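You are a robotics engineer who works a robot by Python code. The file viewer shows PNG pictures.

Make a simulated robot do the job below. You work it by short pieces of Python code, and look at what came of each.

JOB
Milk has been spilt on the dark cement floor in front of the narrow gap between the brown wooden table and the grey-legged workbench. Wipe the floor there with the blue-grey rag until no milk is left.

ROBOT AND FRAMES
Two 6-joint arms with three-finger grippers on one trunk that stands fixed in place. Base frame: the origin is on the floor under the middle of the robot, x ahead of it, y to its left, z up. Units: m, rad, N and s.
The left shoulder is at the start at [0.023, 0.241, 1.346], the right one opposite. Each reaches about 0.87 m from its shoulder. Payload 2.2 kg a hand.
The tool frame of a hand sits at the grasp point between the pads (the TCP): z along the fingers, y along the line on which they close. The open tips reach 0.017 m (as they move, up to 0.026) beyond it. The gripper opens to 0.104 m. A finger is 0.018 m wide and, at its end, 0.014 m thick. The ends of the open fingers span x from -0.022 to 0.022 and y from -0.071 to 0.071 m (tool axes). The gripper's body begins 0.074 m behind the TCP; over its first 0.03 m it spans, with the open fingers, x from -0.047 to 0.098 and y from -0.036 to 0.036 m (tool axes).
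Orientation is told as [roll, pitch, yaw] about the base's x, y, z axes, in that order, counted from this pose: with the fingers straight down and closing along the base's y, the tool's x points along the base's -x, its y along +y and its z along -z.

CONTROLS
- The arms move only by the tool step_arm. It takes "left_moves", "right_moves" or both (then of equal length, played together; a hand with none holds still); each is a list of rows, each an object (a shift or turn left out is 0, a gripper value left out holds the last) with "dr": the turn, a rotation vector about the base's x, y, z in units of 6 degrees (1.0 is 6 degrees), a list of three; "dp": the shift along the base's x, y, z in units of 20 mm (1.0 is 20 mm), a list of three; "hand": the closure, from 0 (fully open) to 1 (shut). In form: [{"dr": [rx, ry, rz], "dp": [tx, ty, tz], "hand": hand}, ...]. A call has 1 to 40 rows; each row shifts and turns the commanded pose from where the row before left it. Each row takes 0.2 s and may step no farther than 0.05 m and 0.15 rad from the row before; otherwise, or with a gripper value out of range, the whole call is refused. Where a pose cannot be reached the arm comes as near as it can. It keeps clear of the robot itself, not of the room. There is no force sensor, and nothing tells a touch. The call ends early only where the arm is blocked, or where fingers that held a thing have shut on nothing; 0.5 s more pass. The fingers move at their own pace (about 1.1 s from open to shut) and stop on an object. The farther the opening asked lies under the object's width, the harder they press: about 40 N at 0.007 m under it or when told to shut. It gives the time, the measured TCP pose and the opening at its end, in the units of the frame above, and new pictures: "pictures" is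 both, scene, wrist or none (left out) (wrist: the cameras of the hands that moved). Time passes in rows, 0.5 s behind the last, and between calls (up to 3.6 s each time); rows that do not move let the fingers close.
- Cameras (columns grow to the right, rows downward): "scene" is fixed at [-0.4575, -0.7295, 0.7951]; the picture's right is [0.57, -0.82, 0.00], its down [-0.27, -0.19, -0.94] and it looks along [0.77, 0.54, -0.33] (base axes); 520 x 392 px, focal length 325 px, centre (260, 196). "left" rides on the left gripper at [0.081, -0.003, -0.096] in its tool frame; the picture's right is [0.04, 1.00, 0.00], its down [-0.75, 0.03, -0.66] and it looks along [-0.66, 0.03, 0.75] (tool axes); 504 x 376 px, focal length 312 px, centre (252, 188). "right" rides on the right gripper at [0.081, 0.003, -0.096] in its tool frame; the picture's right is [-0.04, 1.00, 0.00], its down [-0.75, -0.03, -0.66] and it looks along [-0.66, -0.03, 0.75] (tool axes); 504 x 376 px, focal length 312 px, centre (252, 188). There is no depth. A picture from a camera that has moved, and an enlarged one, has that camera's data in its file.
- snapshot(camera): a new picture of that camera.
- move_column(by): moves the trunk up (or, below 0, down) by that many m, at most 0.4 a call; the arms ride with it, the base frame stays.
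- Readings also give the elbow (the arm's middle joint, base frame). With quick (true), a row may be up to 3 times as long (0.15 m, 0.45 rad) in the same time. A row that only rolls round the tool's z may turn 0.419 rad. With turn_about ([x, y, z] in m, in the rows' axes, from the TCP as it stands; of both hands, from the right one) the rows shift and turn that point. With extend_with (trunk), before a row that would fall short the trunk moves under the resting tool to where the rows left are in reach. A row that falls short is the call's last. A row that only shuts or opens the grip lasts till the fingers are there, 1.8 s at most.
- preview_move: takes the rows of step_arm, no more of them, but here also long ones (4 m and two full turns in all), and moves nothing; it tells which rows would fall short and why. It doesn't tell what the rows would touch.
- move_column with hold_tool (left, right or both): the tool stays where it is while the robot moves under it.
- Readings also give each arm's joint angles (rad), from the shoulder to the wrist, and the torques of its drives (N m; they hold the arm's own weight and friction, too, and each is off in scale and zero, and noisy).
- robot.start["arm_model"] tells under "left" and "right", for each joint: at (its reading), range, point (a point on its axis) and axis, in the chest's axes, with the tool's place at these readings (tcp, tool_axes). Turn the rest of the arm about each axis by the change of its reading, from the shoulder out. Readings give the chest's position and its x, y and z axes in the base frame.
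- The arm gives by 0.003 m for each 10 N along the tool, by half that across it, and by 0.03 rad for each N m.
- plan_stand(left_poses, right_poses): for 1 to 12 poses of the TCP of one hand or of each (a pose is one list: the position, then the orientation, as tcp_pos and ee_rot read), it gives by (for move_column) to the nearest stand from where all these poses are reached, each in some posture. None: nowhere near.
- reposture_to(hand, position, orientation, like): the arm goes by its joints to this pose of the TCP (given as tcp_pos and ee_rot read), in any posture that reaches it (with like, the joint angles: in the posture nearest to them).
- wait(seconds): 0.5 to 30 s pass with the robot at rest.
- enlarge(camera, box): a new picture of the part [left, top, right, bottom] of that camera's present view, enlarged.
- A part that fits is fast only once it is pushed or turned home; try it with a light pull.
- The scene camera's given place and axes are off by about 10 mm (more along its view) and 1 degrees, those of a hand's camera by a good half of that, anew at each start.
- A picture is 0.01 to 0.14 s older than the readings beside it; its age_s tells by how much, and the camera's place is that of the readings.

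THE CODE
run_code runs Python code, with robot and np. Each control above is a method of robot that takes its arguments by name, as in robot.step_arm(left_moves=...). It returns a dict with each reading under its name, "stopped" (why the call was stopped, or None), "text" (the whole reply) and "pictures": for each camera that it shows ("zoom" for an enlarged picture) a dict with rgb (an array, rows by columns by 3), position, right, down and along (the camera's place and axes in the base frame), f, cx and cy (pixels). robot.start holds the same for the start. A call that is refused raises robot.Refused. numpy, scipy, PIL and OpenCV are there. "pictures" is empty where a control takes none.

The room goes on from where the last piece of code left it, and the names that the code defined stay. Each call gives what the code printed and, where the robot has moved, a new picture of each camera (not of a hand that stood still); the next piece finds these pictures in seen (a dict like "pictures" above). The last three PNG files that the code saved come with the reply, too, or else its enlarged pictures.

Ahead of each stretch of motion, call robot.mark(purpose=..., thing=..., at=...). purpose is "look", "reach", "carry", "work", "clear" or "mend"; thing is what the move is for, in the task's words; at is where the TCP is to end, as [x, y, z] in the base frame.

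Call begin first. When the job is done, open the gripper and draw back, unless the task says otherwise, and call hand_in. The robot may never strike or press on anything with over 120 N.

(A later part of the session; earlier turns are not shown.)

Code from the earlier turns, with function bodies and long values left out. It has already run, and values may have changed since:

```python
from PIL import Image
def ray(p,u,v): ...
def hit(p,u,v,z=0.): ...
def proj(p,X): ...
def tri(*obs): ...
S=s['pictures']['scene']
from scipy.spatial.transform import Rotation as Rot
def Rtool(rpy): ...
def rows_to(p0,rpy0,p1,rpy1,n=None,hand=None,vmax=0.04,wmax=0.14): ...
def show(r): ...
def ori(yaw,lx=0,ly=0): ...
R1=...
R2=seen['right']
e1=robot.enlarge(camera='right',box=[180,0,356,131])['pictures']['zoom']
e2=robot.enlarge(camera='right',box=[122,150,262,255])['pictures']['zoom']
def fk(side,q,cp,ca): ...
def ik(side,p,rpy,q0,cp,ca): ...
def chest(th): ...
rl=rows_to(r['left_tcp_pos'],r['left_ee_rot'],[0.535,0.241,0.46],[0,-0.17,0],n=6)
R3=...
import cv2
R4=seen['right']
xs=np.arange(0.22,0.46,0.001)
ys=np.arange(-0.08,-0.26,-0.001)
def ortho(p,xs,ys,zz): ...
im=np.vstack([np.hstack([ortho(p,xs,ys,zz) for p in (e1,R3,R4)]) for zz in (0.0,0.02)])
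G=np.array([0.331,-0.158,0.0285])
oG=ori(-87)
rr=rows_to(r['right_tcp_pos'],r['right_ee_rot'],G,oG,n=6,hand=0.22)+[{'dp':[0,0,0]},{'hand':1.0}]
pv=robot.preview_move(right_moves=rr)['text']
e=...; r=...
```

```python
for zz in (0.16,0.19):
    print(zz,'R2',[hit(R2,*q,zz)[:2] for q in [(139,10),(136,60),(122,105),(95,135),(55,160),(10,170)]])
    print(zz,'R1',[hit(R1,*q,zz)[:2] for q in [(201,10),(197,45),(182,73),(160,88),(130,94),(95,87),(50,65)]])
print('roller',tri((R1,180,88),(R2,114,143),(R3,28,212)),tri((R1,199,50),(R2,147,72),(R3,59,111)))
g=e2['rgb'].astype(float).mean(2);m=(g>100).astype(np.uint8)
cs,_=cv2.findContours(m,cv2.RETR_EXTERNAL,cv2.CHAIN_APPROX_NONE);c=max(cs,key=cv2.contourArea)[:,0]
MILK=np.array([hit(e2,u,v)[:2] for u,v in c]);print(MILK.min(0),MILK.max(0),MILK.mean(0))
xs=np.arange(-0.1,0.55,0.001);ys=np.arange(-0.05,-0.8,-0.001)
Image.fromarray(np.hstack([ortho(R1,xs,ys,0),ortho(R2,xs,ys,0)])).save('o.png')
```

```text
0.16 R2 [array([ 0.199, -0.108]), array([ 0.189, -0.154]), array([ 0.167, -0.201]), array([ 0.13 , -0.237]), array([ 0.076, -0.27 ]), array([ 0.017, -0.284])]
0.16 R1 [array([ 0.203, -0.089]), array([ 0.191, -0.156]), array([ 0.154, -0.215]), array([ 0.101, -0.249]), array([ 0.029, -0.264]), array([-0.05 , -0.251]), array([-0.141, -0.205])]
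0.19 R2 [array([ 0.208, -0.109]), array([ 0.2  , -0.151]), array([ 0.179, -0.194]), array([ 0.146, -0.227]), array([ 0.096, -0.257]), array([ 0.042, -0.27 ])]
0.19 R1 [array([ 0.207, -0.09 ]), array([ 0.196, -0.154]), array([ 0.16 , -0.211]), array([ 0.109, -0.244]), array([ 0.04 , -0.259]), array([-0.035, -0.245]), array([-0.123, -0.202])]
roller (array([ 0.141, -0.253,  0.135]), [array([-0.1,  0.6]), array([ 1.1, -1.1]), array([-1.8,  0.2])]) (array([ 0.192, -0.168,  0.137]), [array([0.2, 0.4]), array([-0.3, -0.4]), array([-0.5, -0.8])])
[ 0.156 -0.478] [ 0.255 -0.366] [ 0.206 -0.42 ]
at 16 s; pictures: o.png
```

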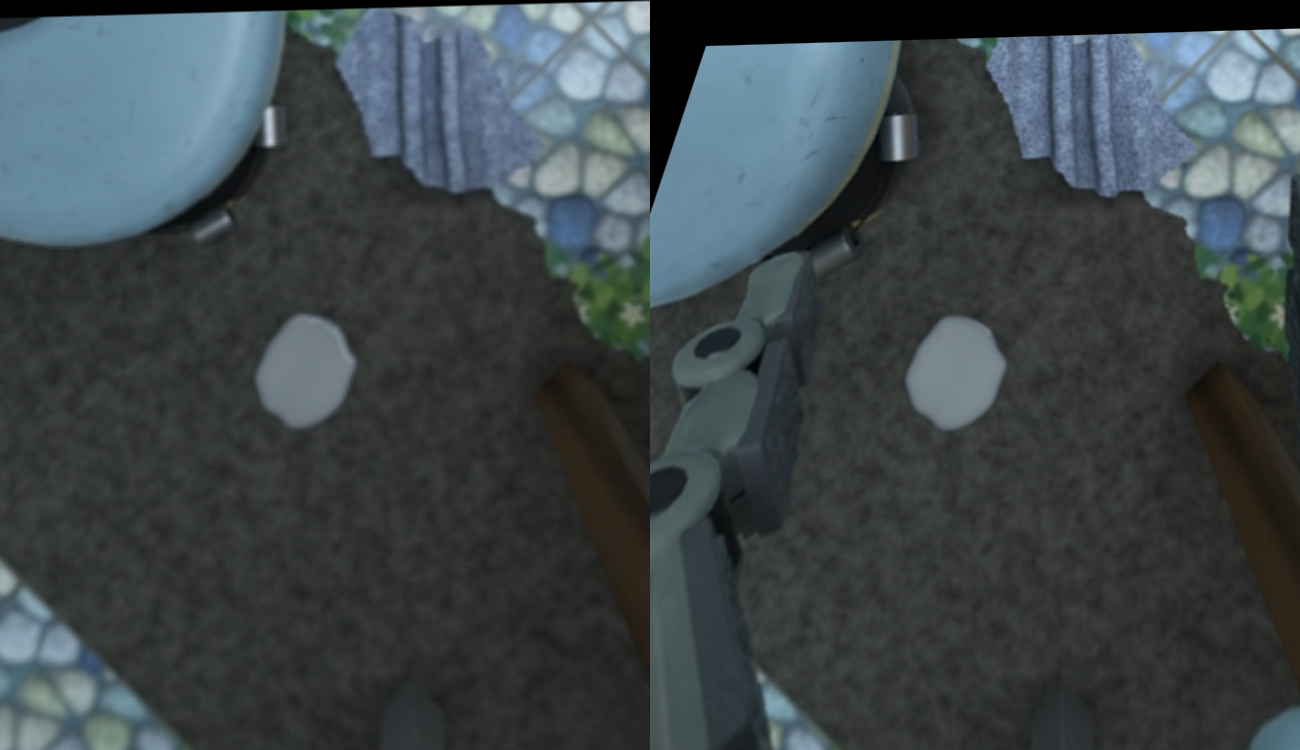

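```python
from scipy.interpolate import PchipInterpolator
def path_rows(pts,rpy0,rpy1,step=0.03,ease=(True,True),rot_from=0.0):
    pts=np.array(pts,float);d=np.r_[0,np.cumsum(np.linalg.norm(np.diff(pts,axis=0),axis=1))]
    sp=PchipInterpolator(d,pts);tt=np.linspace(0,d[-1],800);P=sp(tt)
    L=np.r_[0,np.cumsum(np.linalg.norm(np.diff(P,axis=0),axis=1))]
    rv=(Rot.from_euler('xyz',rpy1)*Rot.from_euler('xyz',rpy0).inv()).as_rotvec()
    n=int(np.ceil(max(L[-1]/step,np.linalg.norm(rv)/0.14/(1-rot_from))))+int(ease[0])+int(ease[1])
    w=np.ones(n)
    if ease[0] and n>3: w[0]=.4;w[1]=.8
    if ease[1] and n>3: w[-1]=.4;w[-2]=.8
    u=np.r_[0,np.cumsum(w)]/w.sum();Q=sp(np.interp(u*L[-1],L,tt));ur=np.clip((u-rot_from)/(1-rot_from),0,1)
    return [{'dp':[float(x) for x in (Q[i+1]-Q[i])/0.02],'dr':[float(x) for x in rv*(ur[i+1]-ur[i])/np.radians(6)]} for i in range(n)]
A=np.array([0.215,-0.335,0.125]);oA=ori(-155)
rr=path_rows([G,[0.331,-0.17,0.085],[0.31,-0.235,0.13],A],oG,oA,step=0.03,rot_from=0.15)
pv=robot.preview_move(right_moves=rr)['text'];print(len(rr),pv)
cp,ca=np.array(r['chest position']),r['chest axes']
for P in (A,[0.2,-0.35,0.03],[0.2,-0.42,0.03],[0.2,-0.50,0.03],[0.2,-0.54,0.03],[0.26,-0.5,0.03],[0.15,-0.5,0.03],[0.15,-0.35,0.03]): print(P,ik('right',P,oA,[0.2,0.3,0,0.9,0.5,-0.6,2.2],cp,ca))
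if 'every row' in pv:
    robot.mark(purpose='carry',thing='blue-grey rag',at=[float(x) for x in A])
    r=robot.step_arm(right_moves=rr);show(r)
    e=robot.enlarge(camera='scene',box=[200,262,372,392])
```

```text
12 right hand would fall short: row 1, 2, 3 (row 1: the arm would meet the robot's body; short by 0.005 m and 0.0 rad; another posture of the arm reaches the last pose; with extend_with the robot looks for a place from which the rows are in reach)
[ 0.215 -0.335  0.125] (array([-0.16 ,  0.261,  0.   ,  1.61 ,  0.254, -0.995,  2.717]), 0.0, array([-0.035, -0.33 ,  0.534]))
[0.2, -0.35, 0.03] (array([ 0.035,  0.212,  0.   ,  1.099,  0.305, -0.695,  2.555]), 0.0, array([ 0.023, -0.314,  0.504]))
[0.2, -0.42, 0.03] (array([ 0.08 ,  0.333,  0.   ,  0.978,  0.525, -0.652,  2.4  ]), 0.0, array([ 0.041, -0.354,  0.51 ]))
[0.2, -0.5, 0.03] (array([ 0.193,  0.443,  0.   ,  0.718,  0.828, -0.598,  2.094]), 0.0, array([ 0.081, -0.389,  0.516]))
[0.2, -0.54, 0.03] (array([ 0.323,  0.484,  0.   ,  0.46 ,  1.037, -0.566,  1.814]), 0.0, array([ 0.122, -0.402,  0.518]))
[0.26, -0.5, 0.03] (array([ 0.357,  0.428,  0.   ,  0.6  ,  0.764, -0.641,  2.095]), 0.0, array([ 0.131, -0.384,  0.509]))
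[0.15, -0.5, 0.03] (array([ 0.087,  0.449,  0.   ,  0.756,  0.908, -0.54 ,  2.044]), 0.0, array([ 0.049, -0.391,  0.523]))
[0.15, -0.35, 0.03] (array([-0.062,  0.215,  0.   ,  1.124,  0.324, -0.623,  2.546]), 0.0, array([-0.008, -0.315,  0.516]))
at 16 s; pictures: scene
```

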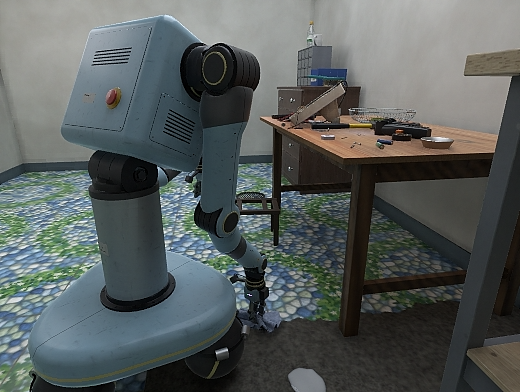

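```python
A=np.array([0.205,-0.335,0.125]);oA=ori(-150)
rr=path_rows([G,[0.331,-0.183,0.08],[0.305,-0.25,0.128],A],oG,oA,step=0.03,rot_from=0.15)
pv=robot.preview_move(right_moves=rr)['text'];print(len(rr),pv)
if 'every row' in pv:
    robot.mark(purpose='carry',thing='blue-grey rag',at=[float(x) for x in A])
    r=robot.step_arm(right_moves=rr);show(r)
    e=robot.enlarge(camera='scene',box=[200,262,372,392])
```

```text
12 every row is in reach
stopped None
time_s 18.9
right_tcp_pos [0.2062, -0.3361, 0.1258]
right_ee_rot [0.001, 0.002, -2.622]
right_width 0.0078
right_joint angles [-0.187, 0.267, 0.0, 1.621, 0.255, -0.977, 2.639]
right_joint torques [-3.07, 3.61, -0.04, 5.8, 0.13, -0.03, 0.16]
right_elbow [-0.0409, -0.3274, 0.5393]
left_tcp_pos [0.534, 0.2415, 0.3446]
chest position [0.1134, -0.0009, 0.8313]
trunk travel left (down, up) [-0.024, 0.718]
chest x [0.8987, 0.0001, -0.4386]
at 19 s; pictures: scene, right, 057_zoom.png
```

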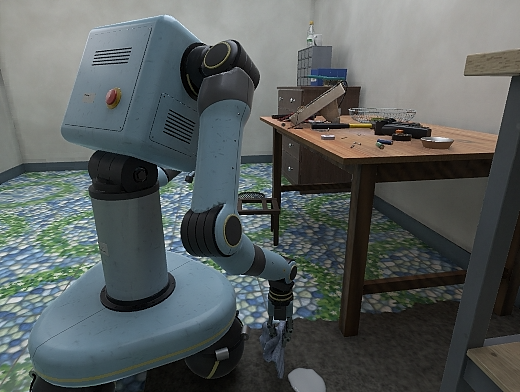

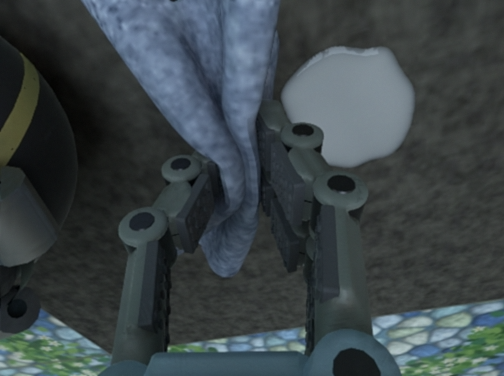

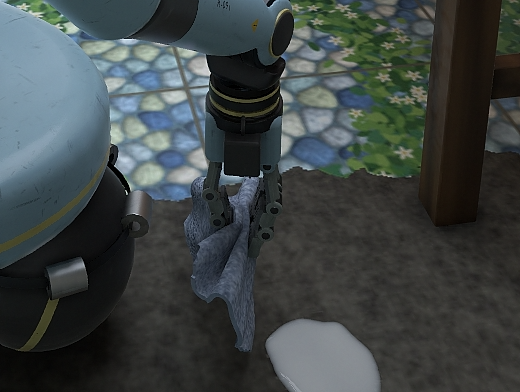

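```python
R5=seen['right']
print([hit(R5,*q)[:2] for q in [(281,95),(350,46),(415,100),(350,167)]])
C=np.array([0.205,-0.422]);U=np.array([0.5,-0.866]);V=np.array([0.866,0.5])
def W(u,v,zz): return np.r_[C+u*U+v*V,zz]
ZW=0.031
B=W(0.085,0.0,ZW)
rr=path_rows([A,W(-0.052,0.02,0.07),W(-0.02,0.003,0.035),W(0,0,ZW)],oA,oA,step=0.02,ease=(True,False))+path_rows([W(0,0,ZW),B],oA,oA,step=0.011,ease=(False,True))
pv=robot.preview_move(right_moves=rr)['text'];print(len(rr),pv)
if 'every row' in pv:
    robot.mark(purpose='work',thing='milk on the floor',at=[float(x) for x in B])
    r=robot.step_arm(right_moves=rr);show(r)
    e=robot.enlarge(camera='scene',box=[235,282,381,392])
```

```text
[array([ 0.2  , -0.363]), array([ 0.251, -0.386]), array([ 0.243, -0.454]), array([ 0.171, -0.452])]
17 every row is in reach
stopped None
time_s 24.7
right_tcp_pos [0.2475, -0.4943, 0.0317]
right_ee_rot [-0.001, 0.0, -2.62]
right_width 0.0078
right_joint angles [0.295, 0.431, 0.0, 0.681, 0.752, -0.649, 2.051]
right_joint torques [3.25, 10.78, 0.0, 2.83, -0.15, 0.68, 0.17]
right_elbow [0.1124, -0.3835, 0.5098]
left_tcp_pos [0.534, 0.2415, 0.3445]
chest position [0.1133, -0.0007, 0.8314]
trunk travel left (down, up) [-0.024, 0.718]
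chest x [0.8987, -0.0001, -0.4385]
at 25 s; pictures: scene, right, 061_zoom.png
```

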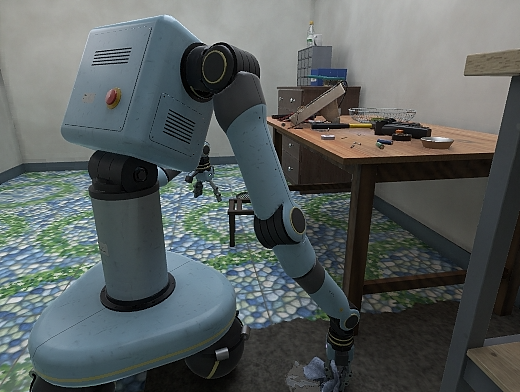

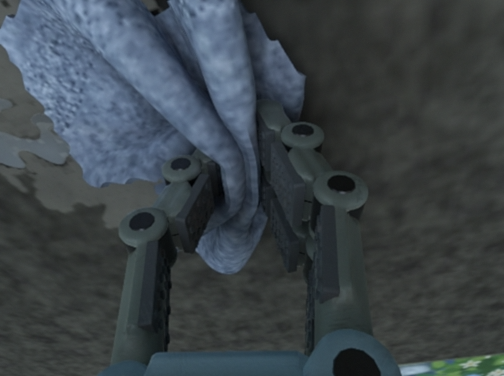

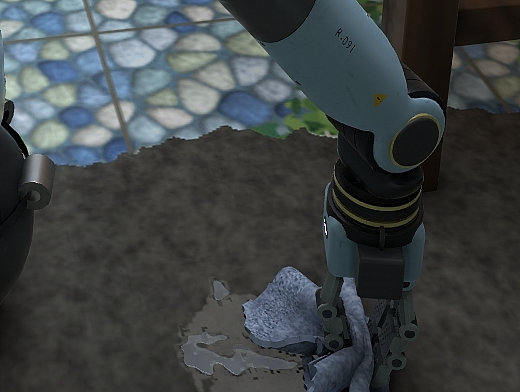

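```python
R6=seen['right']
e=robot.enlarge(camera='scene',box=[275,327,362,392])['pictures']['zoom']
e3=robot.enlarge(camera='right',box=[0,0,330,246])['pictures']['zoom']
print('film edge R',[hit(R6,*q)[:2] for q in [(0,170),(30,200),(100,215),(120,235),(0,150),(65,150),(0,60),(160,5)]])
print('rag outline R',[hit(R6,*q,0.005)[:2] for q in [(0,30),(40,100),(90,183),(160,180),(305,80),(255,15)]])
```

```text
film edge R [array([ 0.173, -0.388]), array([ 0.157, -0.403]), array([ 0.162, -0.44 ]), array([ 0.15 , -0.454]), array([ 0.187, -0.388]), array([ 0.202, -0.416]), array([ 0.236, -0.388]), array([ 0.284, -0.439])]
rag outline R [array([ 0.251, -0.391]), array([ 0.228, -0.406]), array([ 0.191, -0.432]), array([ 0.209, -0.463]), array([ 0.287, -0.499]), array([ 0.298, -0.471])]
at 25 s; pictures: 063_zoom.png, 064_zoom.png
```

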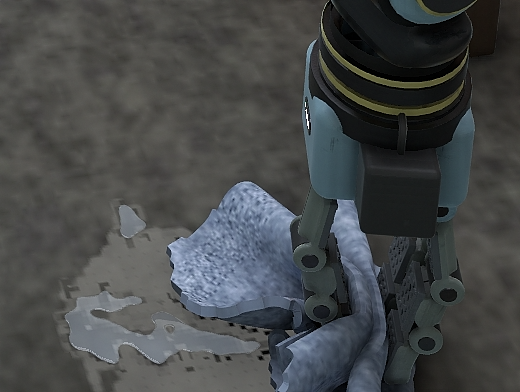

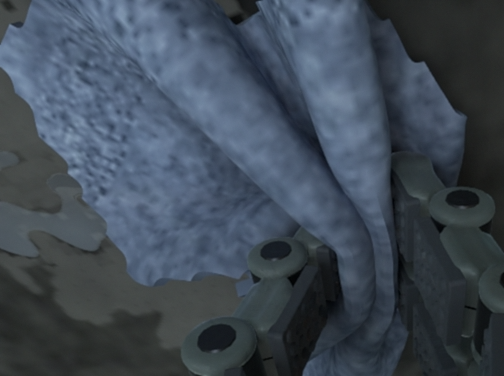

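```python
ZW=0.030
pts=[B,W(0.065,-0.03,ZW),W(0.02,-0.04,ZW),W(-0.05,-0.04,ZW),W(-0.072,-0.026,ZW),W(-0.05,-0.012,ZW),W(0.055,-0.012,ZW),W(0.075,0.002,ZW),W(0.055,0.016,ZW),W(-0.052,0.016,ZW),W(-0.072,0.03,ZW),W(-0.05,0.043,ZW),W(0.10,0.043,ZW)]
rr=path_rows(pts,oA,oA,step=0.019);cur=pts[-1]
pv=robot.preview_move(right_moves=rr)['text'];print(len(rr),pv)
if 'every row' in pv:
    robot.mark(purpose='work',thing='milk on the floor',at=[float(x) for x in cur])
    r=robot.step_arm(right_moves=rr);show(r)
    e=robot.enlarge(camera='scene',box=[262,310,371,392])['pictures']['zoom']
```

```text
38 every row is in reach
stopped None
time_s 33.1
right_tcp_pos [0.2945, -0.4884, 0.0327]
right_ee_rot [-0.001, 0.0, -2.62]
right_width 0.0078
right_joint angles [0.424, 0.405, 0.0, 0.579, 0.689, -0.667, 2.058]
right_joint torques [3.95, 10.38, 0.02, 3.15, -0.21, 0.46, 0.14]
right_elbow [0.1548, -0.3755, 0.5049]
left_tcp_pos [0.534, 0.2415, 0.3445]
chest position [0.1134, -0.0007, 0.8313]
trunk travel left (down, up) [-0.024, 0.718]
chest x [0.8987, -0.0001, -0.4385]
at 33 s; pictures: scene, right, 067_zoom.png
```

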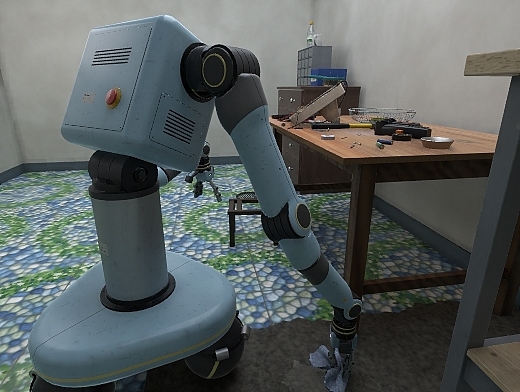

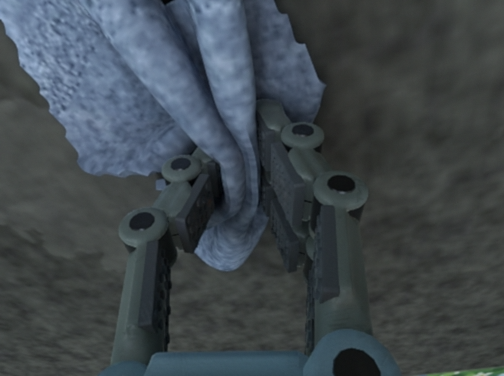

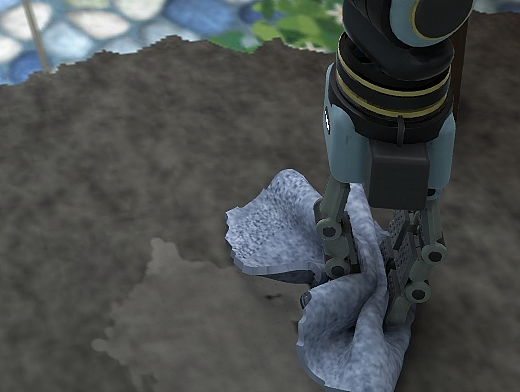

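```python
R7=seen['right'];E7=e
def avgzoom(cam,box,n=3):
    ps=[robot.enlarge(camera=cam,box=box)['pictures']['zoom'] for _ in range(n)]
    p=dict(ps[0]);p['rgb']=np.mean([q['rgb'].astype(np.float32) for q in ps],0).astype(np.float32);return p
def stretch(a,lo=30,hi=120): return np.clip((a.astype(float)-lo)/(hi-lo)*255,0,255).astype(np.uint8)
F7=avgzoom('scene',[270,327,357,392],2);H7=avgzoom('right',[0,40,300,264],2)
Image.fromarray(stretch(F7['rgb'])).resize((1040,784)).save('a.png')
Image.fromarray(stretch(H7['rgb'])).resize((1008,752)).save('b.png')
xs=np.arange(0.05,0.40,0.0007);ys=np.arange(-0.28,-0.6,-0.0007)
Image.fromarray(stretch(np.hstack([ortho(E7,xs,ys,0),ortho(R7,xs,ys,0),ortho(R6,xs,ys,0)]))).save('o.png')
```

```text
at 33 s; pictures: a.png, b.png, o.png
```

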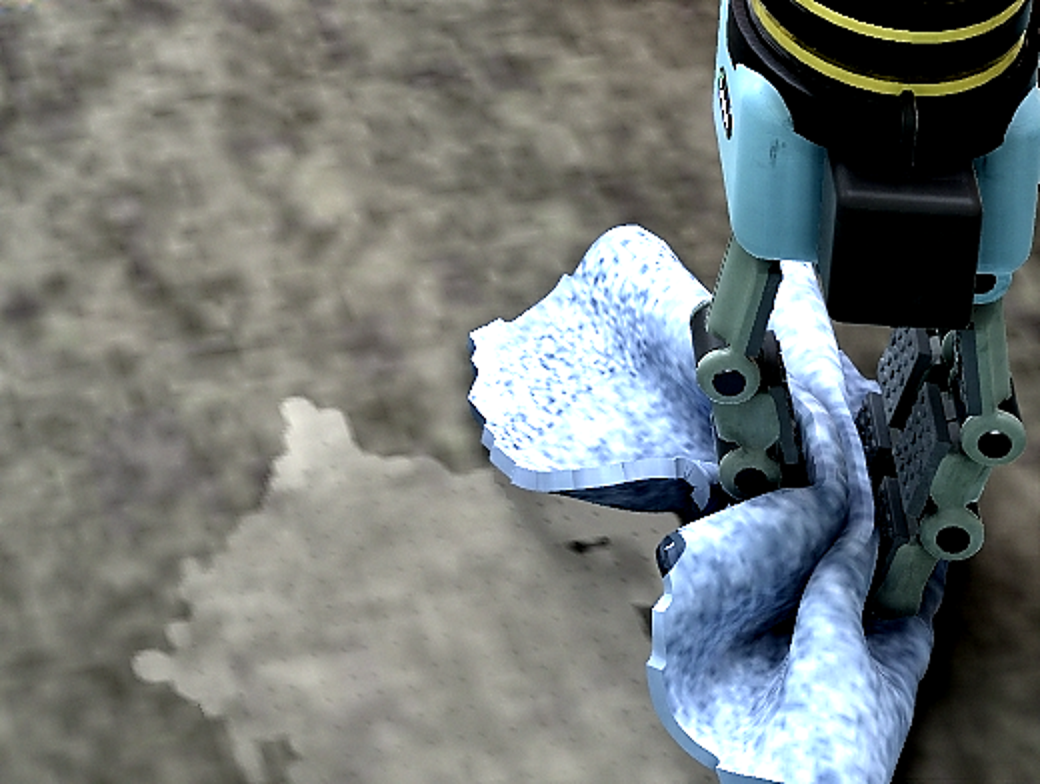

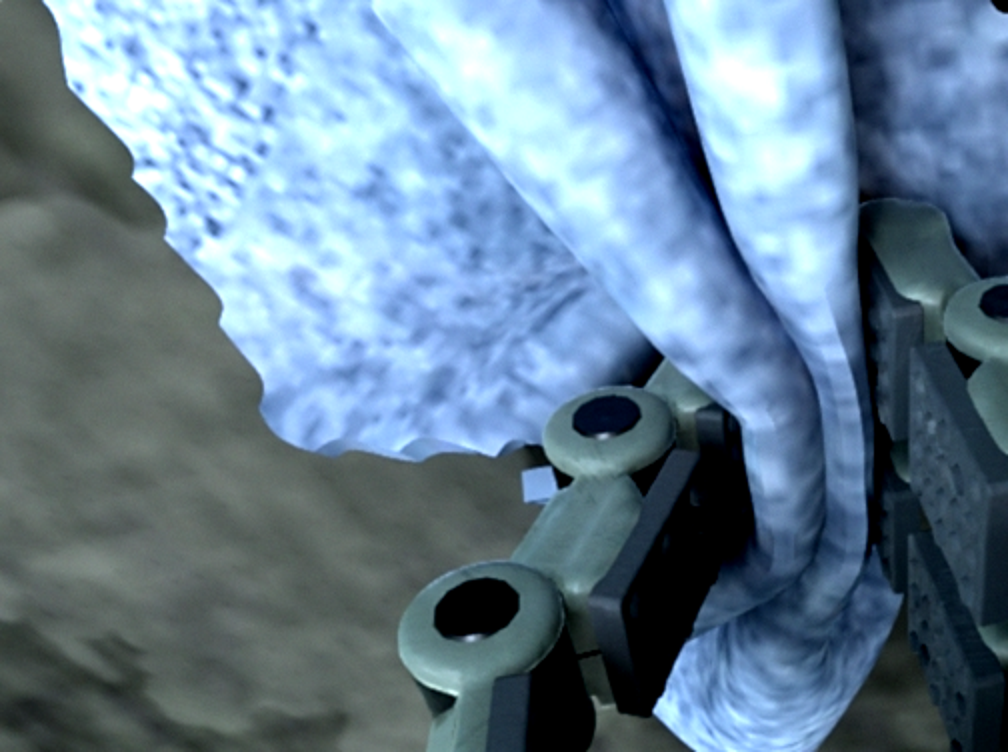

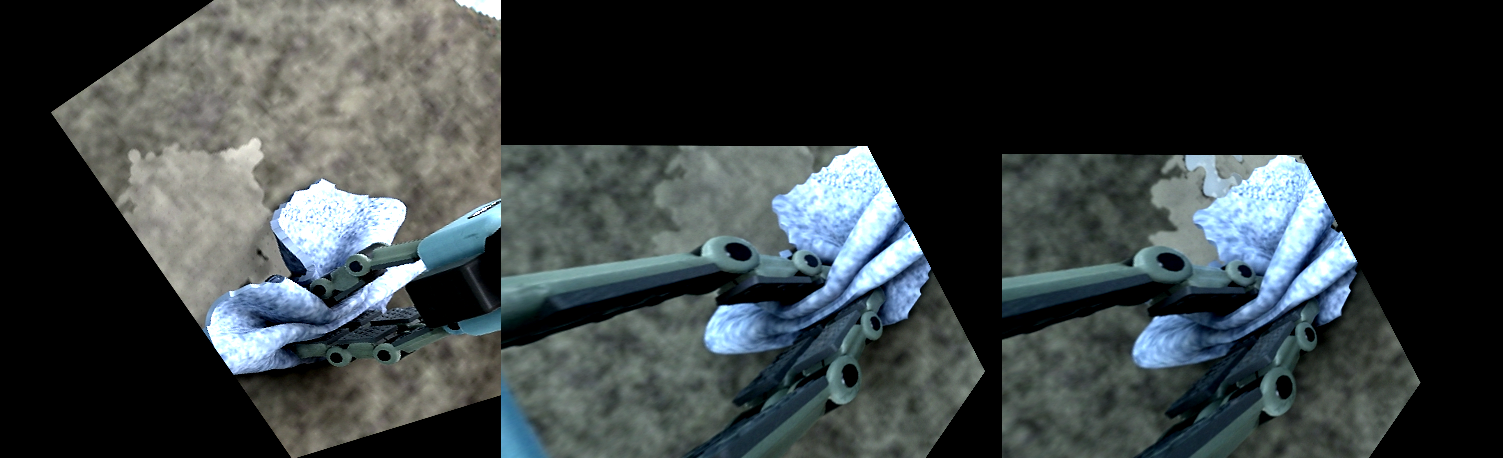

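```python
def zig(vs,u0,u1,zz,start_far=True,rnd=0.018):
    P=[];far=start_far
    for i,v in enumerate(vs):
        a,b=(u1,u0) if far else (u0,u1);sg=np.sign(b-a)
        P+=[W(a+sg*rnd,v,zz),W(b-sg*rnd,v,zz)]
        if i<len(vs)-1:P.append(W(b,(v+vs[i+1])/2,zz))
        far=not far
    return P
def wipe(pts,o0,o1,step=0.019):
    global r,cur
    rr=path_rows(pts,o0,o1,step=step)
    assert len(rr)<=40,len(rr)
    pv=robot.preview_move(right_moves=rr)['text'];print(len(rr),pv)
    assert 'every row' in pv
    robot.mark(purpose='work',thing='milk on the floor',at=[float(x) for x in pts[-1]])
    r=robot.step_arm(right_moves=rr,pictures='wrist');cur=np.array(pts[-1])
    print(r['stopped'],r['time_s'],cur,r['right_tcp_pos'],r['right_width'],r['right_joint torques'])
    assert r['stopped'] is None
    return r['pictures']['right']
P=[cur,W(0.092,-0.02,ZW)]+zig([-0.05,-0.025,0,0.025,0.05],-0.088,0.088,ZW)+[W(-0.078,0.066,ZW),W(-0.05,0.078,ZW),W(0.0,0.085,ZW),W(0.015,0.105,ZW)]
k=10
Ra=wipe(P[:k+1],oA,oA);Fa=avgzoom('scene',[270,327,357,392],1)
Rb=wipe(P[k:],oA,oA);Fb=avgzoom('scene',[270,327,357,392],1)
Image.fromarray(stretch(np.hstack([Fa['rgb'],Fb['rgb']]))).save('a.png')
Image.fromarray(stretch(np.hstack([Ra['rgb'],Rb['rgb']]))).save('b.png')
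```

```text
36 every row is in reach
None 40.7 [ 0.172 -0.34   0.03 ] [0.1729, -0.3439, 0.0308] 0.0078 [-2.38, 0.44, 0.02, 3.64, 0.5, 0.06, 0.11]
28 every row is in reach
None 46.8 [ 0.303 -0.382  0.03 ] [0.3038, -0.385, 0.0313] 0.0078 [5.15, 4.35, -0.02, 5.32, 0.19, 0.53, 0.09]
at 47 s; pictures: scene, right, a.png, b.png
```

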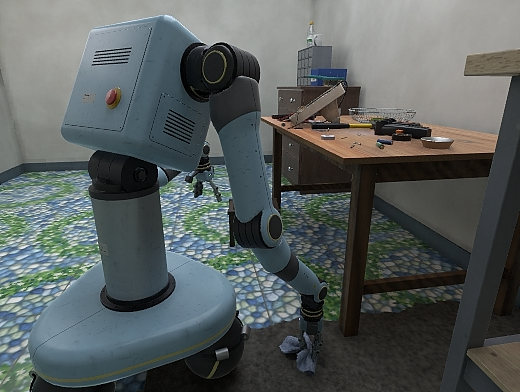

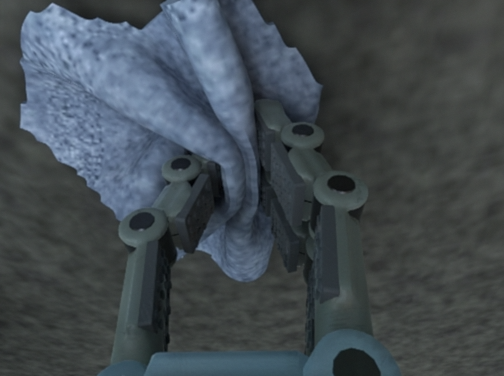

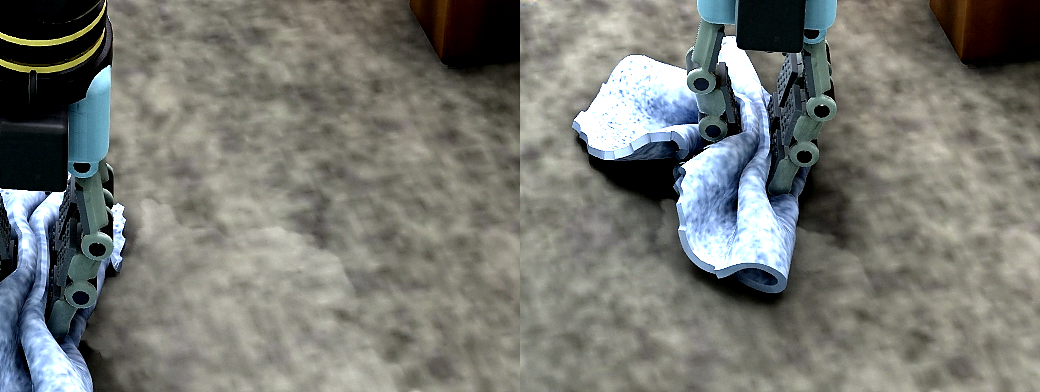

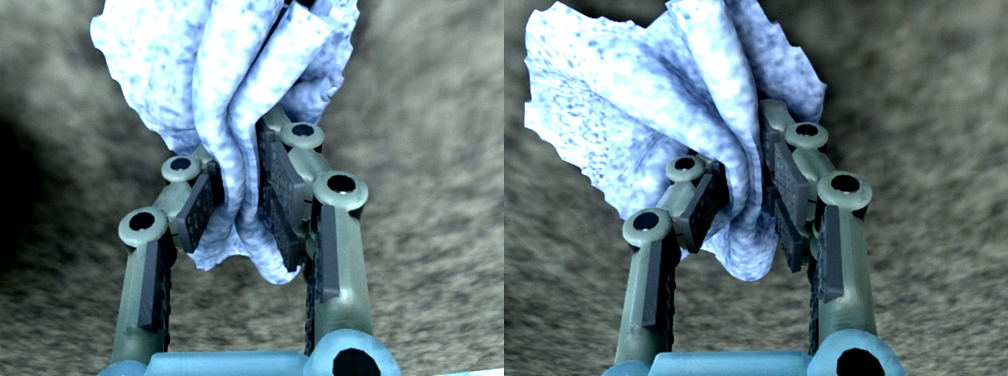

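```python
Fb=avgzoom('scene',[270,327,357,392],6);Hb=avgzoom('right',[0,0,504,376],6)
Image.fromarray(stretch(Fb['rgb'],45,100)).resize((1040,784)).save('a.png')
Image.fromarray(stretch(Hb['rgb'],35,100)).resize((1008,752)).save('b.png')
Image.fromarray(stretch(Ra['rgb'],35,110)).resize((1008,752)).save('c.png')
def uv(P): d=np.array(P[:2])-C;return np.array([d@U,d@V])
off=np.array([0.02,0.03,0])
print([uv(hit(Fa,*q)+off) for q in [(148,200),(205,225),(300,230),(345,265),(355,310),(400,360)]])
```

```text
[array([-0.041,  0.076]), array([-0.013,  0.063]), array([0.034, 0.064]), array([0.054, 0.045]), array([0.056, 0.02 ]), array([ 0.074, -0.006])]
at 47 s; pictures: a.png, b.png, c.png
```

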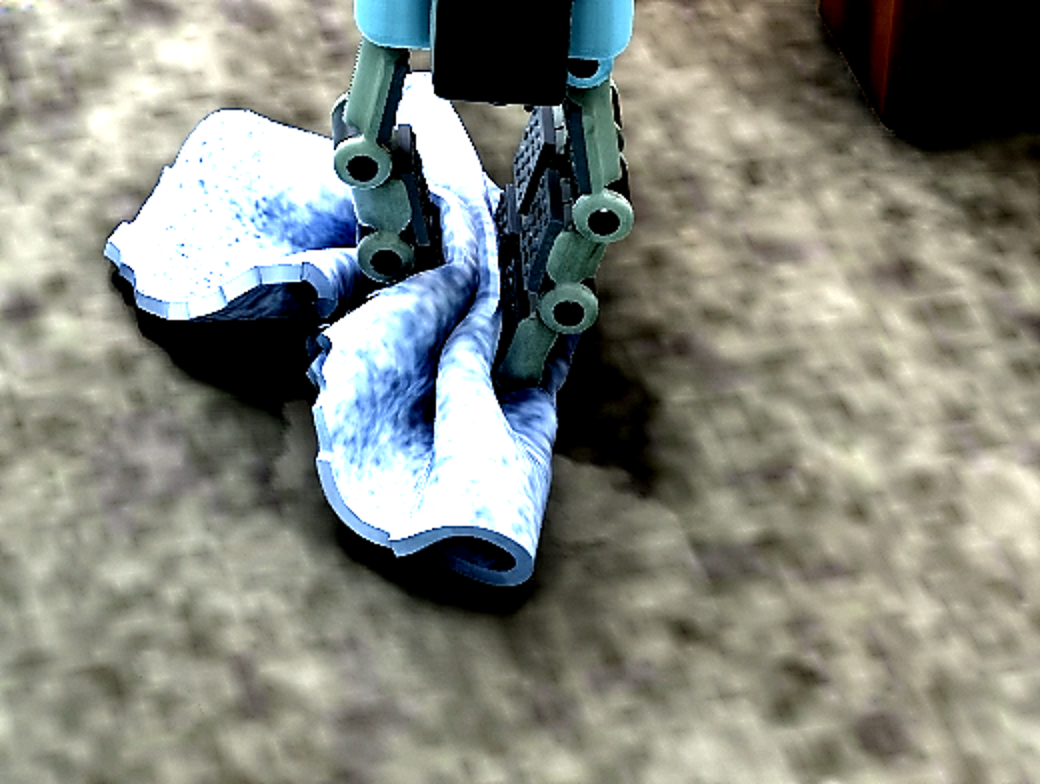

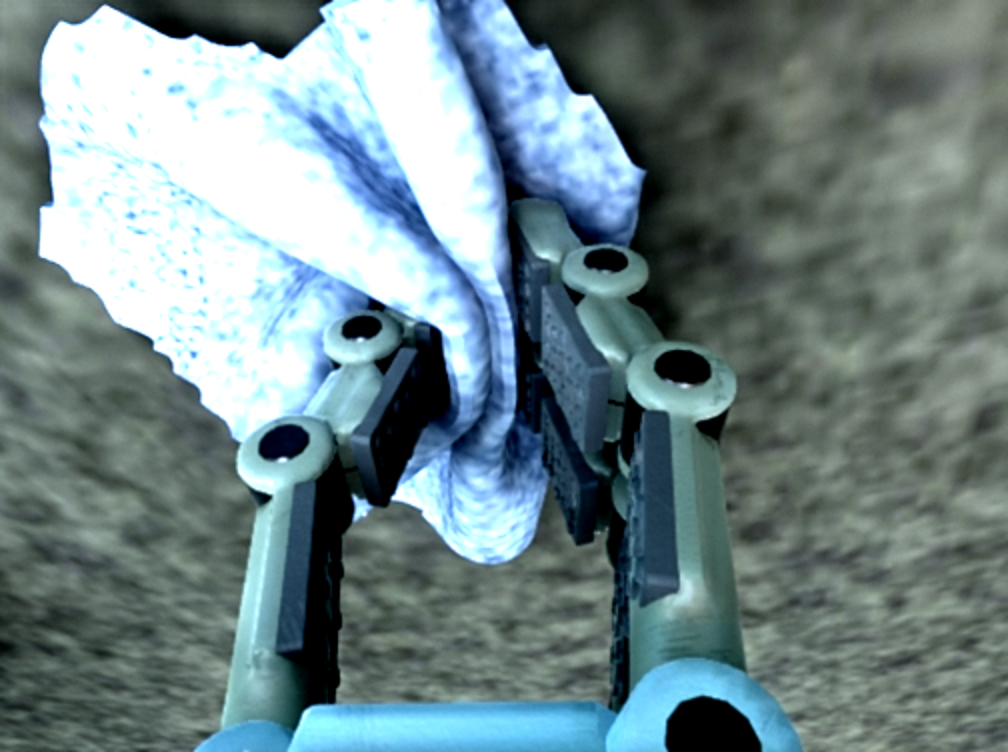

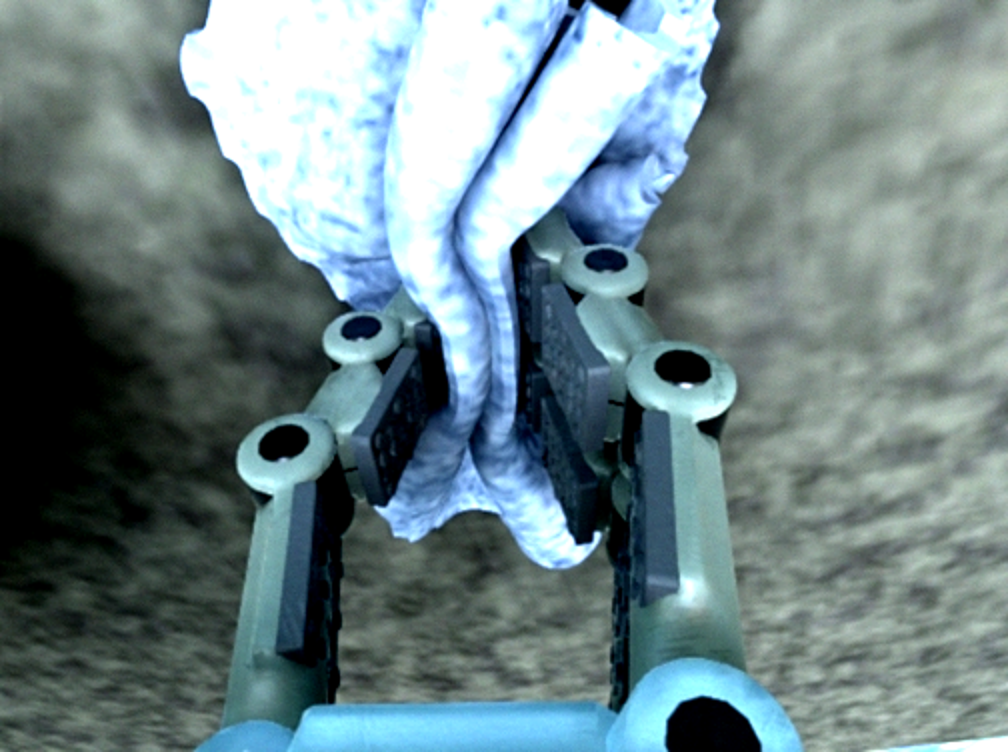

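```python
th=np.radians(np.arange(45,-631,-45))
ring=[W(0.003+(0.062-0.018*i/len(th))*np.cos(t),0.008+(0.06-0.018*i/len(th))*np.sin(t),ZW) for i,t in enumerate(th)]
Rc=wipe([cur,W(0.03,0.075,ZW)]+ring,oA,oA,step=0.0195)
Rd=wipe([cur,W(0.05,0.042,ZW),W(0.068,0.052,ZW),W(0.05,0.064,ZW),W(-0.045,0.078,ZW),W(-0.06,0.068,ZW),W(-0.045,0.056,ZW),W(0.045,0.045,ZW),W(0.062,0.056,ZW),W(0.045,0.067,ZW),W(-0.05,0.07,ZW),W(-0.10,0.09,ZW)],oA,oA,step=0.017)
Fd=avgzoom('scene',[270,327,357,392],6);Hd=avgzoom('right',[0,0,504,376],6)
Image.fromarray(stretch(Fd['rgb'],45,100)).resize((1040,784)).save('a.png')
Image.fromarray(stretch(Hd['rgb'],35,110)).resize((1008,752)).save('b.png')
```

```text
37 every row is in reach
None 54.7 [ 0.251 -0.399  0.03 ] [0.2517, -0.399, 0.0305] 0.0078 [2.17, 7.31, 0.03, 4.17, -0.3, 0.85, 0.08]
33 every row is in reach
None 61.6 [ 0.233 -0.29   0.03 ] [0.2332, -0.2938, 0.0306] 0.0078 [-0.18, -1.11, -0.04, 3.91, 0.52, -0.1, 0.14]
at 62 s; pictures: scene, right, a.png, b.png
```

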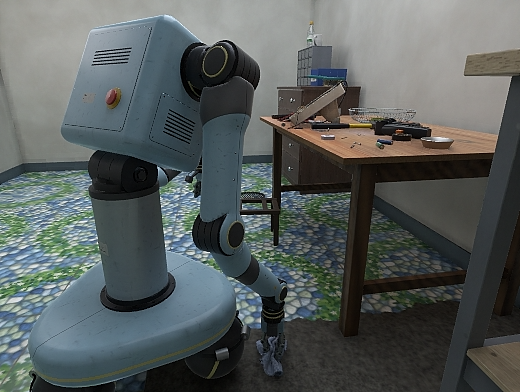

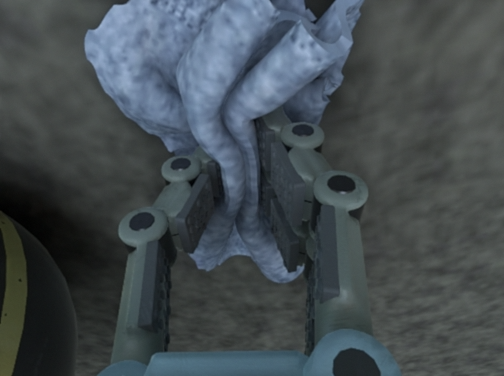

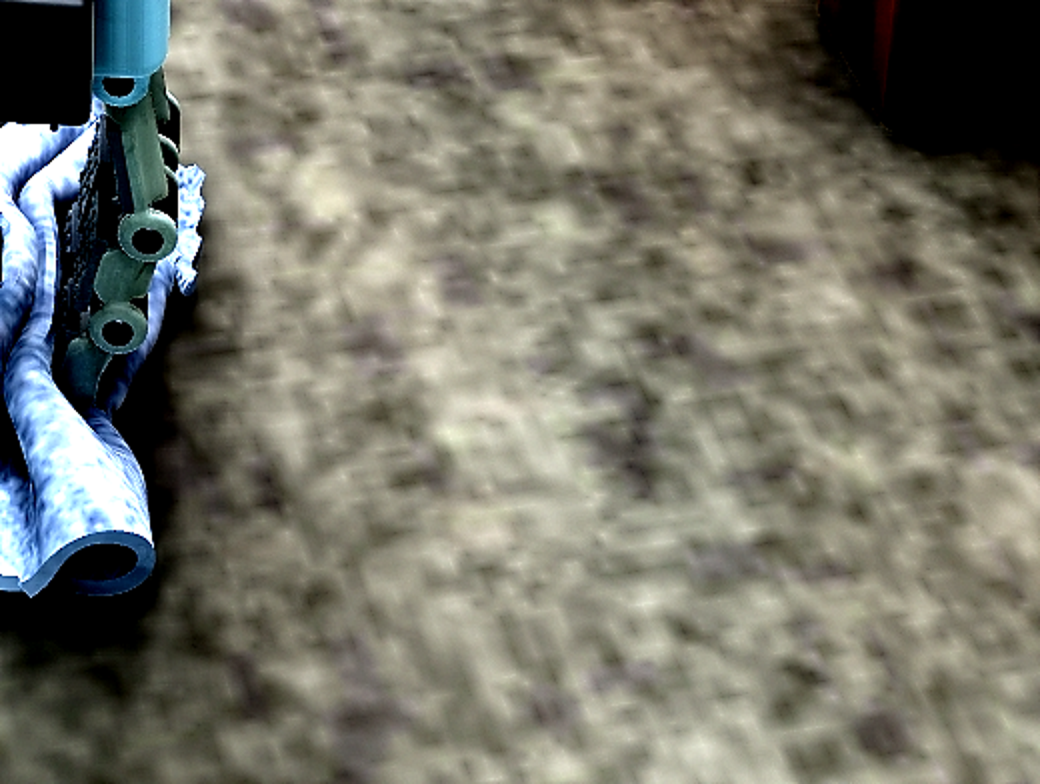

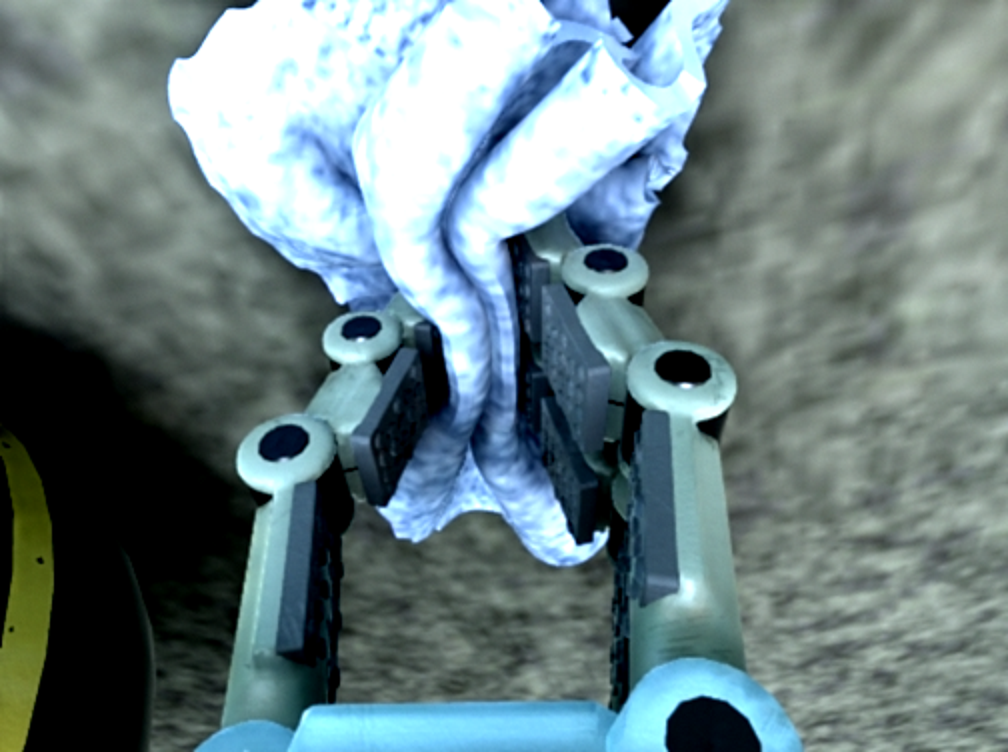

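```python
T=np.array([0.245,-0.285,0.125]);oT=ori(-150)
rr=path_rows([r['right_tcp_pos'],[0.234,-0.293,0.075],T],r['right_ee_rot'],oT,step=0.03)
pv=robot.preview_move(right_moves=rr)['text'];print(len(rr),pv)
if 'every row' in pv:
    robot.mark(purpose='carry',thing='blue-grey rag',at=[0.335,-0.162,0.036])
    r=robot.step_arm(right_moves=rr);show(r)
    He=avgzoom('right',[252,60,504,300],6);Fe=avgzoom('scene',[250,302,370,392],6)
    im=np.ascontiguousarray(stretch(He['rgb'],35,110))
    for q in MILK[::25]: cv2.circle(im,tuple(int(x) for x in proj(He,[*q,0])),1,(255,0,0),-1)
    Image.fromarray(im).resize((1008,752)).save('b.png')
    Image.fromarray(stretch(Fe['rgb'],35,110)).resize((1040,784)).save('a.png')
```

```text
6 every row is in reach
stopped None
time_s 63.3
right_tcp_pos [0.2451, -0.2817, 0.1241]
right_ee_rot [0.004, 0.001, -2.621]
right_width 0.0078
right_joint angles [-0.089, 0.113, 0.0, 1.611, 0.108, -1.066, 2.627]
right_joint torques [-1.03, 1.21, 0.01, 6.81, 0.08, -0.08, 0.09]
right_elbow [-0.0198, -0.2796, 0.516]
left_tcp_pos [0.534, 0.2413, 0.3445]
chest position [0.1134, -0.0008, 0.8313]
trunk travel left (down, up) [-0.024, 0.718]
chest x [0.8987, 0.0, -0.4386]
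at 67 s; pictures: scene, right, b.png, a.png
```

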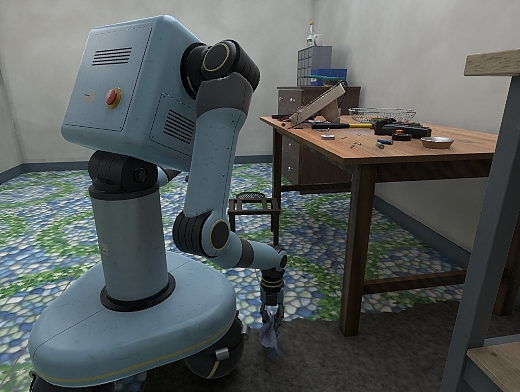

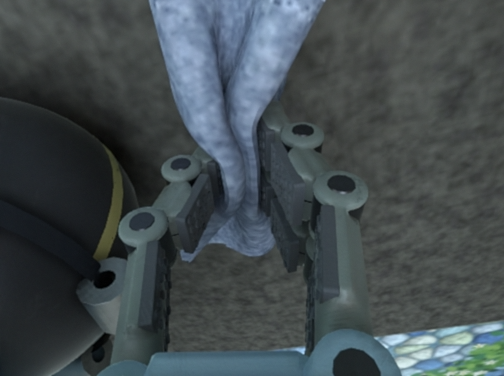

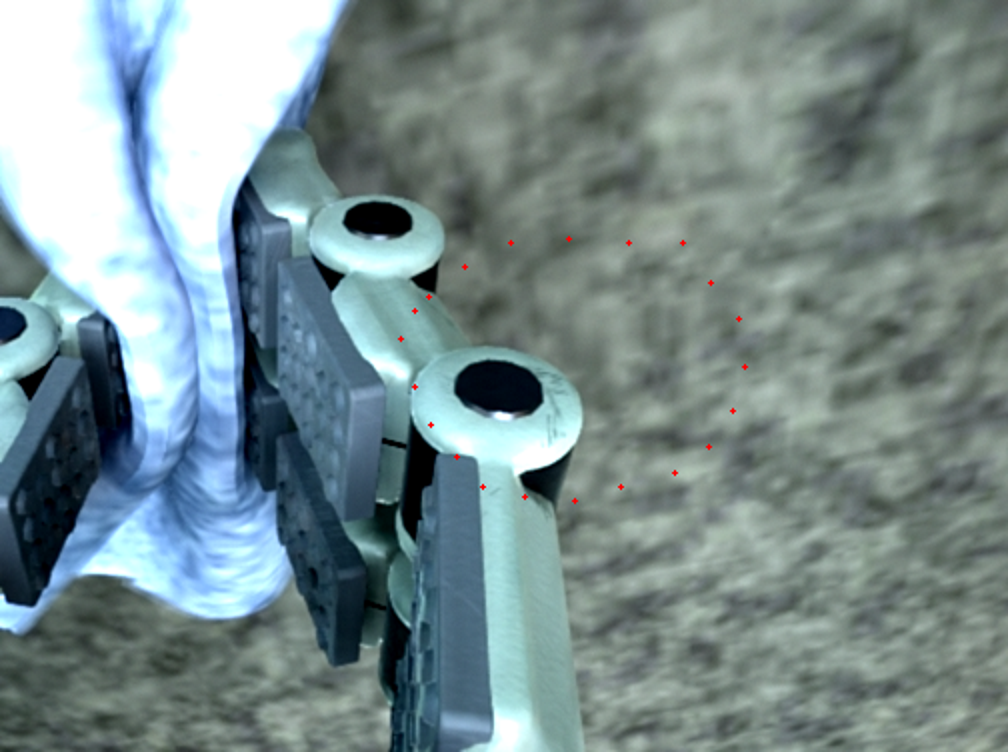

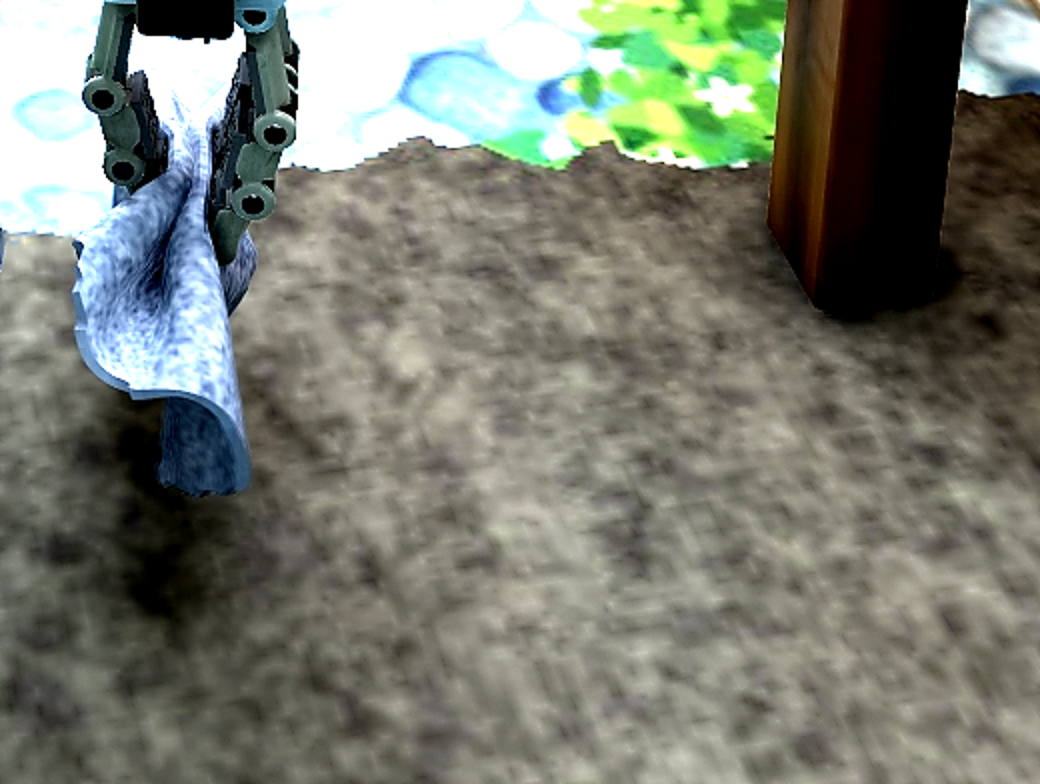

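```python
D=np.array([0.36,-0.162,0.037]);oD=ori(-87,5)
rr=path_rows([r['right_tcp_pos'],[0.295,-0.21,0.122],[0.33,-0.175,0.08],D],r['right_ee_rot'],oD,step=0.028)
Eo=np.array([0.335,-0.185,0.25]);oE=ori(-87,13)
r2=[{'hand':0.25}]+path_rows([D,[0.357,-0.172,0.12],Eo],oD,oE,step=0.04)
pv=robot.preview_move(right_moves=rr+r2)['text'];print(len(rr),pv)
if 'every row' in pv:
    robot.mark(purpose='carry',thing='blue-grey rag',at=[float(x) for x in D])
    r=robot.step_arm(right_moves=rr,pictures='wrist');show(r)
    Image.fromarray(r['pictures']['right']['rgb']).save('c.png')
    if r['stopped'] is None:
        r2[3]['hand']=0.0
        robot.mark(purpose='clear',thing='blue-grey rag',at=[float(x) for x in Eo])
        r=robot.step_arm(right_moves=r2);show(r)
```

```text
10 every row is in reach
stopped None
time_s 69.6
right_tcp_pos [0.3622, -0.1637, 0.0382]
right_ee_rot [0.0, 0.088, -1.522]
right_width 0.0078
right_joint angles [0.4, -0.106, 0.0, 0.906, -0.026, -0.855, 1.531]
right_joint torques [6.05, -3.47, 0.04, 5.87, 0.1, 0.19, -0.13]
right_elbow [0.1423, -0.2082, 0.4817]
left_tcp_pos [0.534, 0.2414, 0.3445]
chest position [0.1134, -0.0008, 0.8313]
trunk travel left (down, up) [-0.024, 0.718]
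chest x [0.8987, -0.0001, -0.4386]
stopped None
time_s 72.6
right_tcp_pos [0.3357, -0.1863, 0.2483]
right_ee_rot [0.007, 0.22, -1.519]
right_width 0.104
right_joint angles [0.037, -0.033, 0.0, 1.953, 0.188, -1.545, 1.499]
right_joint torques [2.48, -0.74, -0.01, 7.74, 0.51, -0.04, 0.04]
right_elbow [0.0219, -0.227, 0.4944]
left_tcp_pos [0.534, 0.2415, 0.3444]
chest position [0.1134, -0.0008, 0.8313]
trunk travel left (down, up) [-0.024, 0.718]
chest x [0.8987, 0.0, -0.4386]
at 73 s; pictures: scene, right, c.png
```

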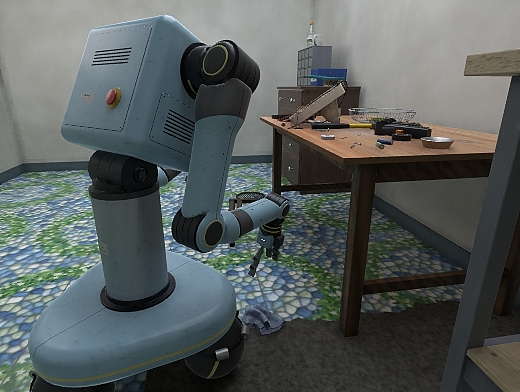

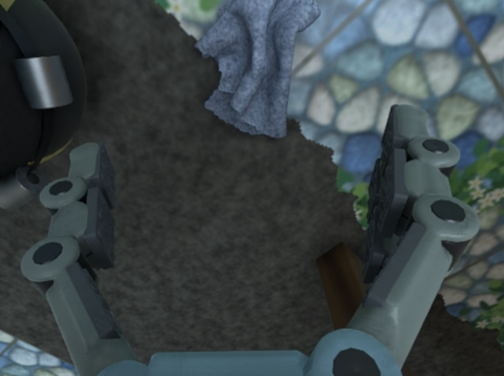

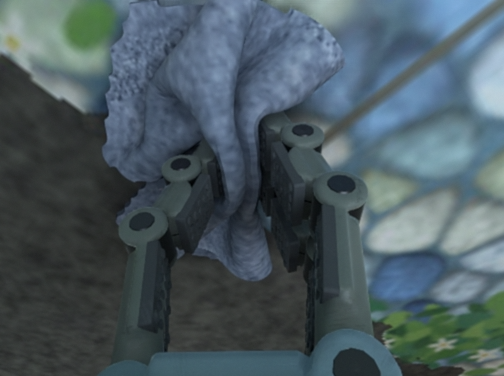

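```python
Hf=avgzoom('right',[85,175,265,310],8);Ff=avgzoom('scene',[235,290,370,392],6)
a=stretch(Hf['rgb'],35,95);b=np.ascontiguousarray(a.copy())
for q in MILK[::15]: cv2.circle(b,tuple(int(x) for x in proj(Hf,[*q,0])),1,(255,0,0),-1)
Image.fromarray(np.hstack([a,b])).resize((1512,564)).save('b.png')
Image.fromarray(stretch(Ff['rgb'],30,115)).resize((1040,784)).save('a.png')
print('rag centre',hit(seen['right'],256,60,0.01))
n=robot.snapshot(camera='scene')['pictures']['scene']['rgb']
Image.fromarray(np.hstack([S['rgb'][:260,215:],n[:260,215:]])).resize((1220,520)).save('c.png')
```

```text
rag centre [ 0.34  -0.166  0.01 ]
at 73 s; pictures: b.png, a.png, c.png
```

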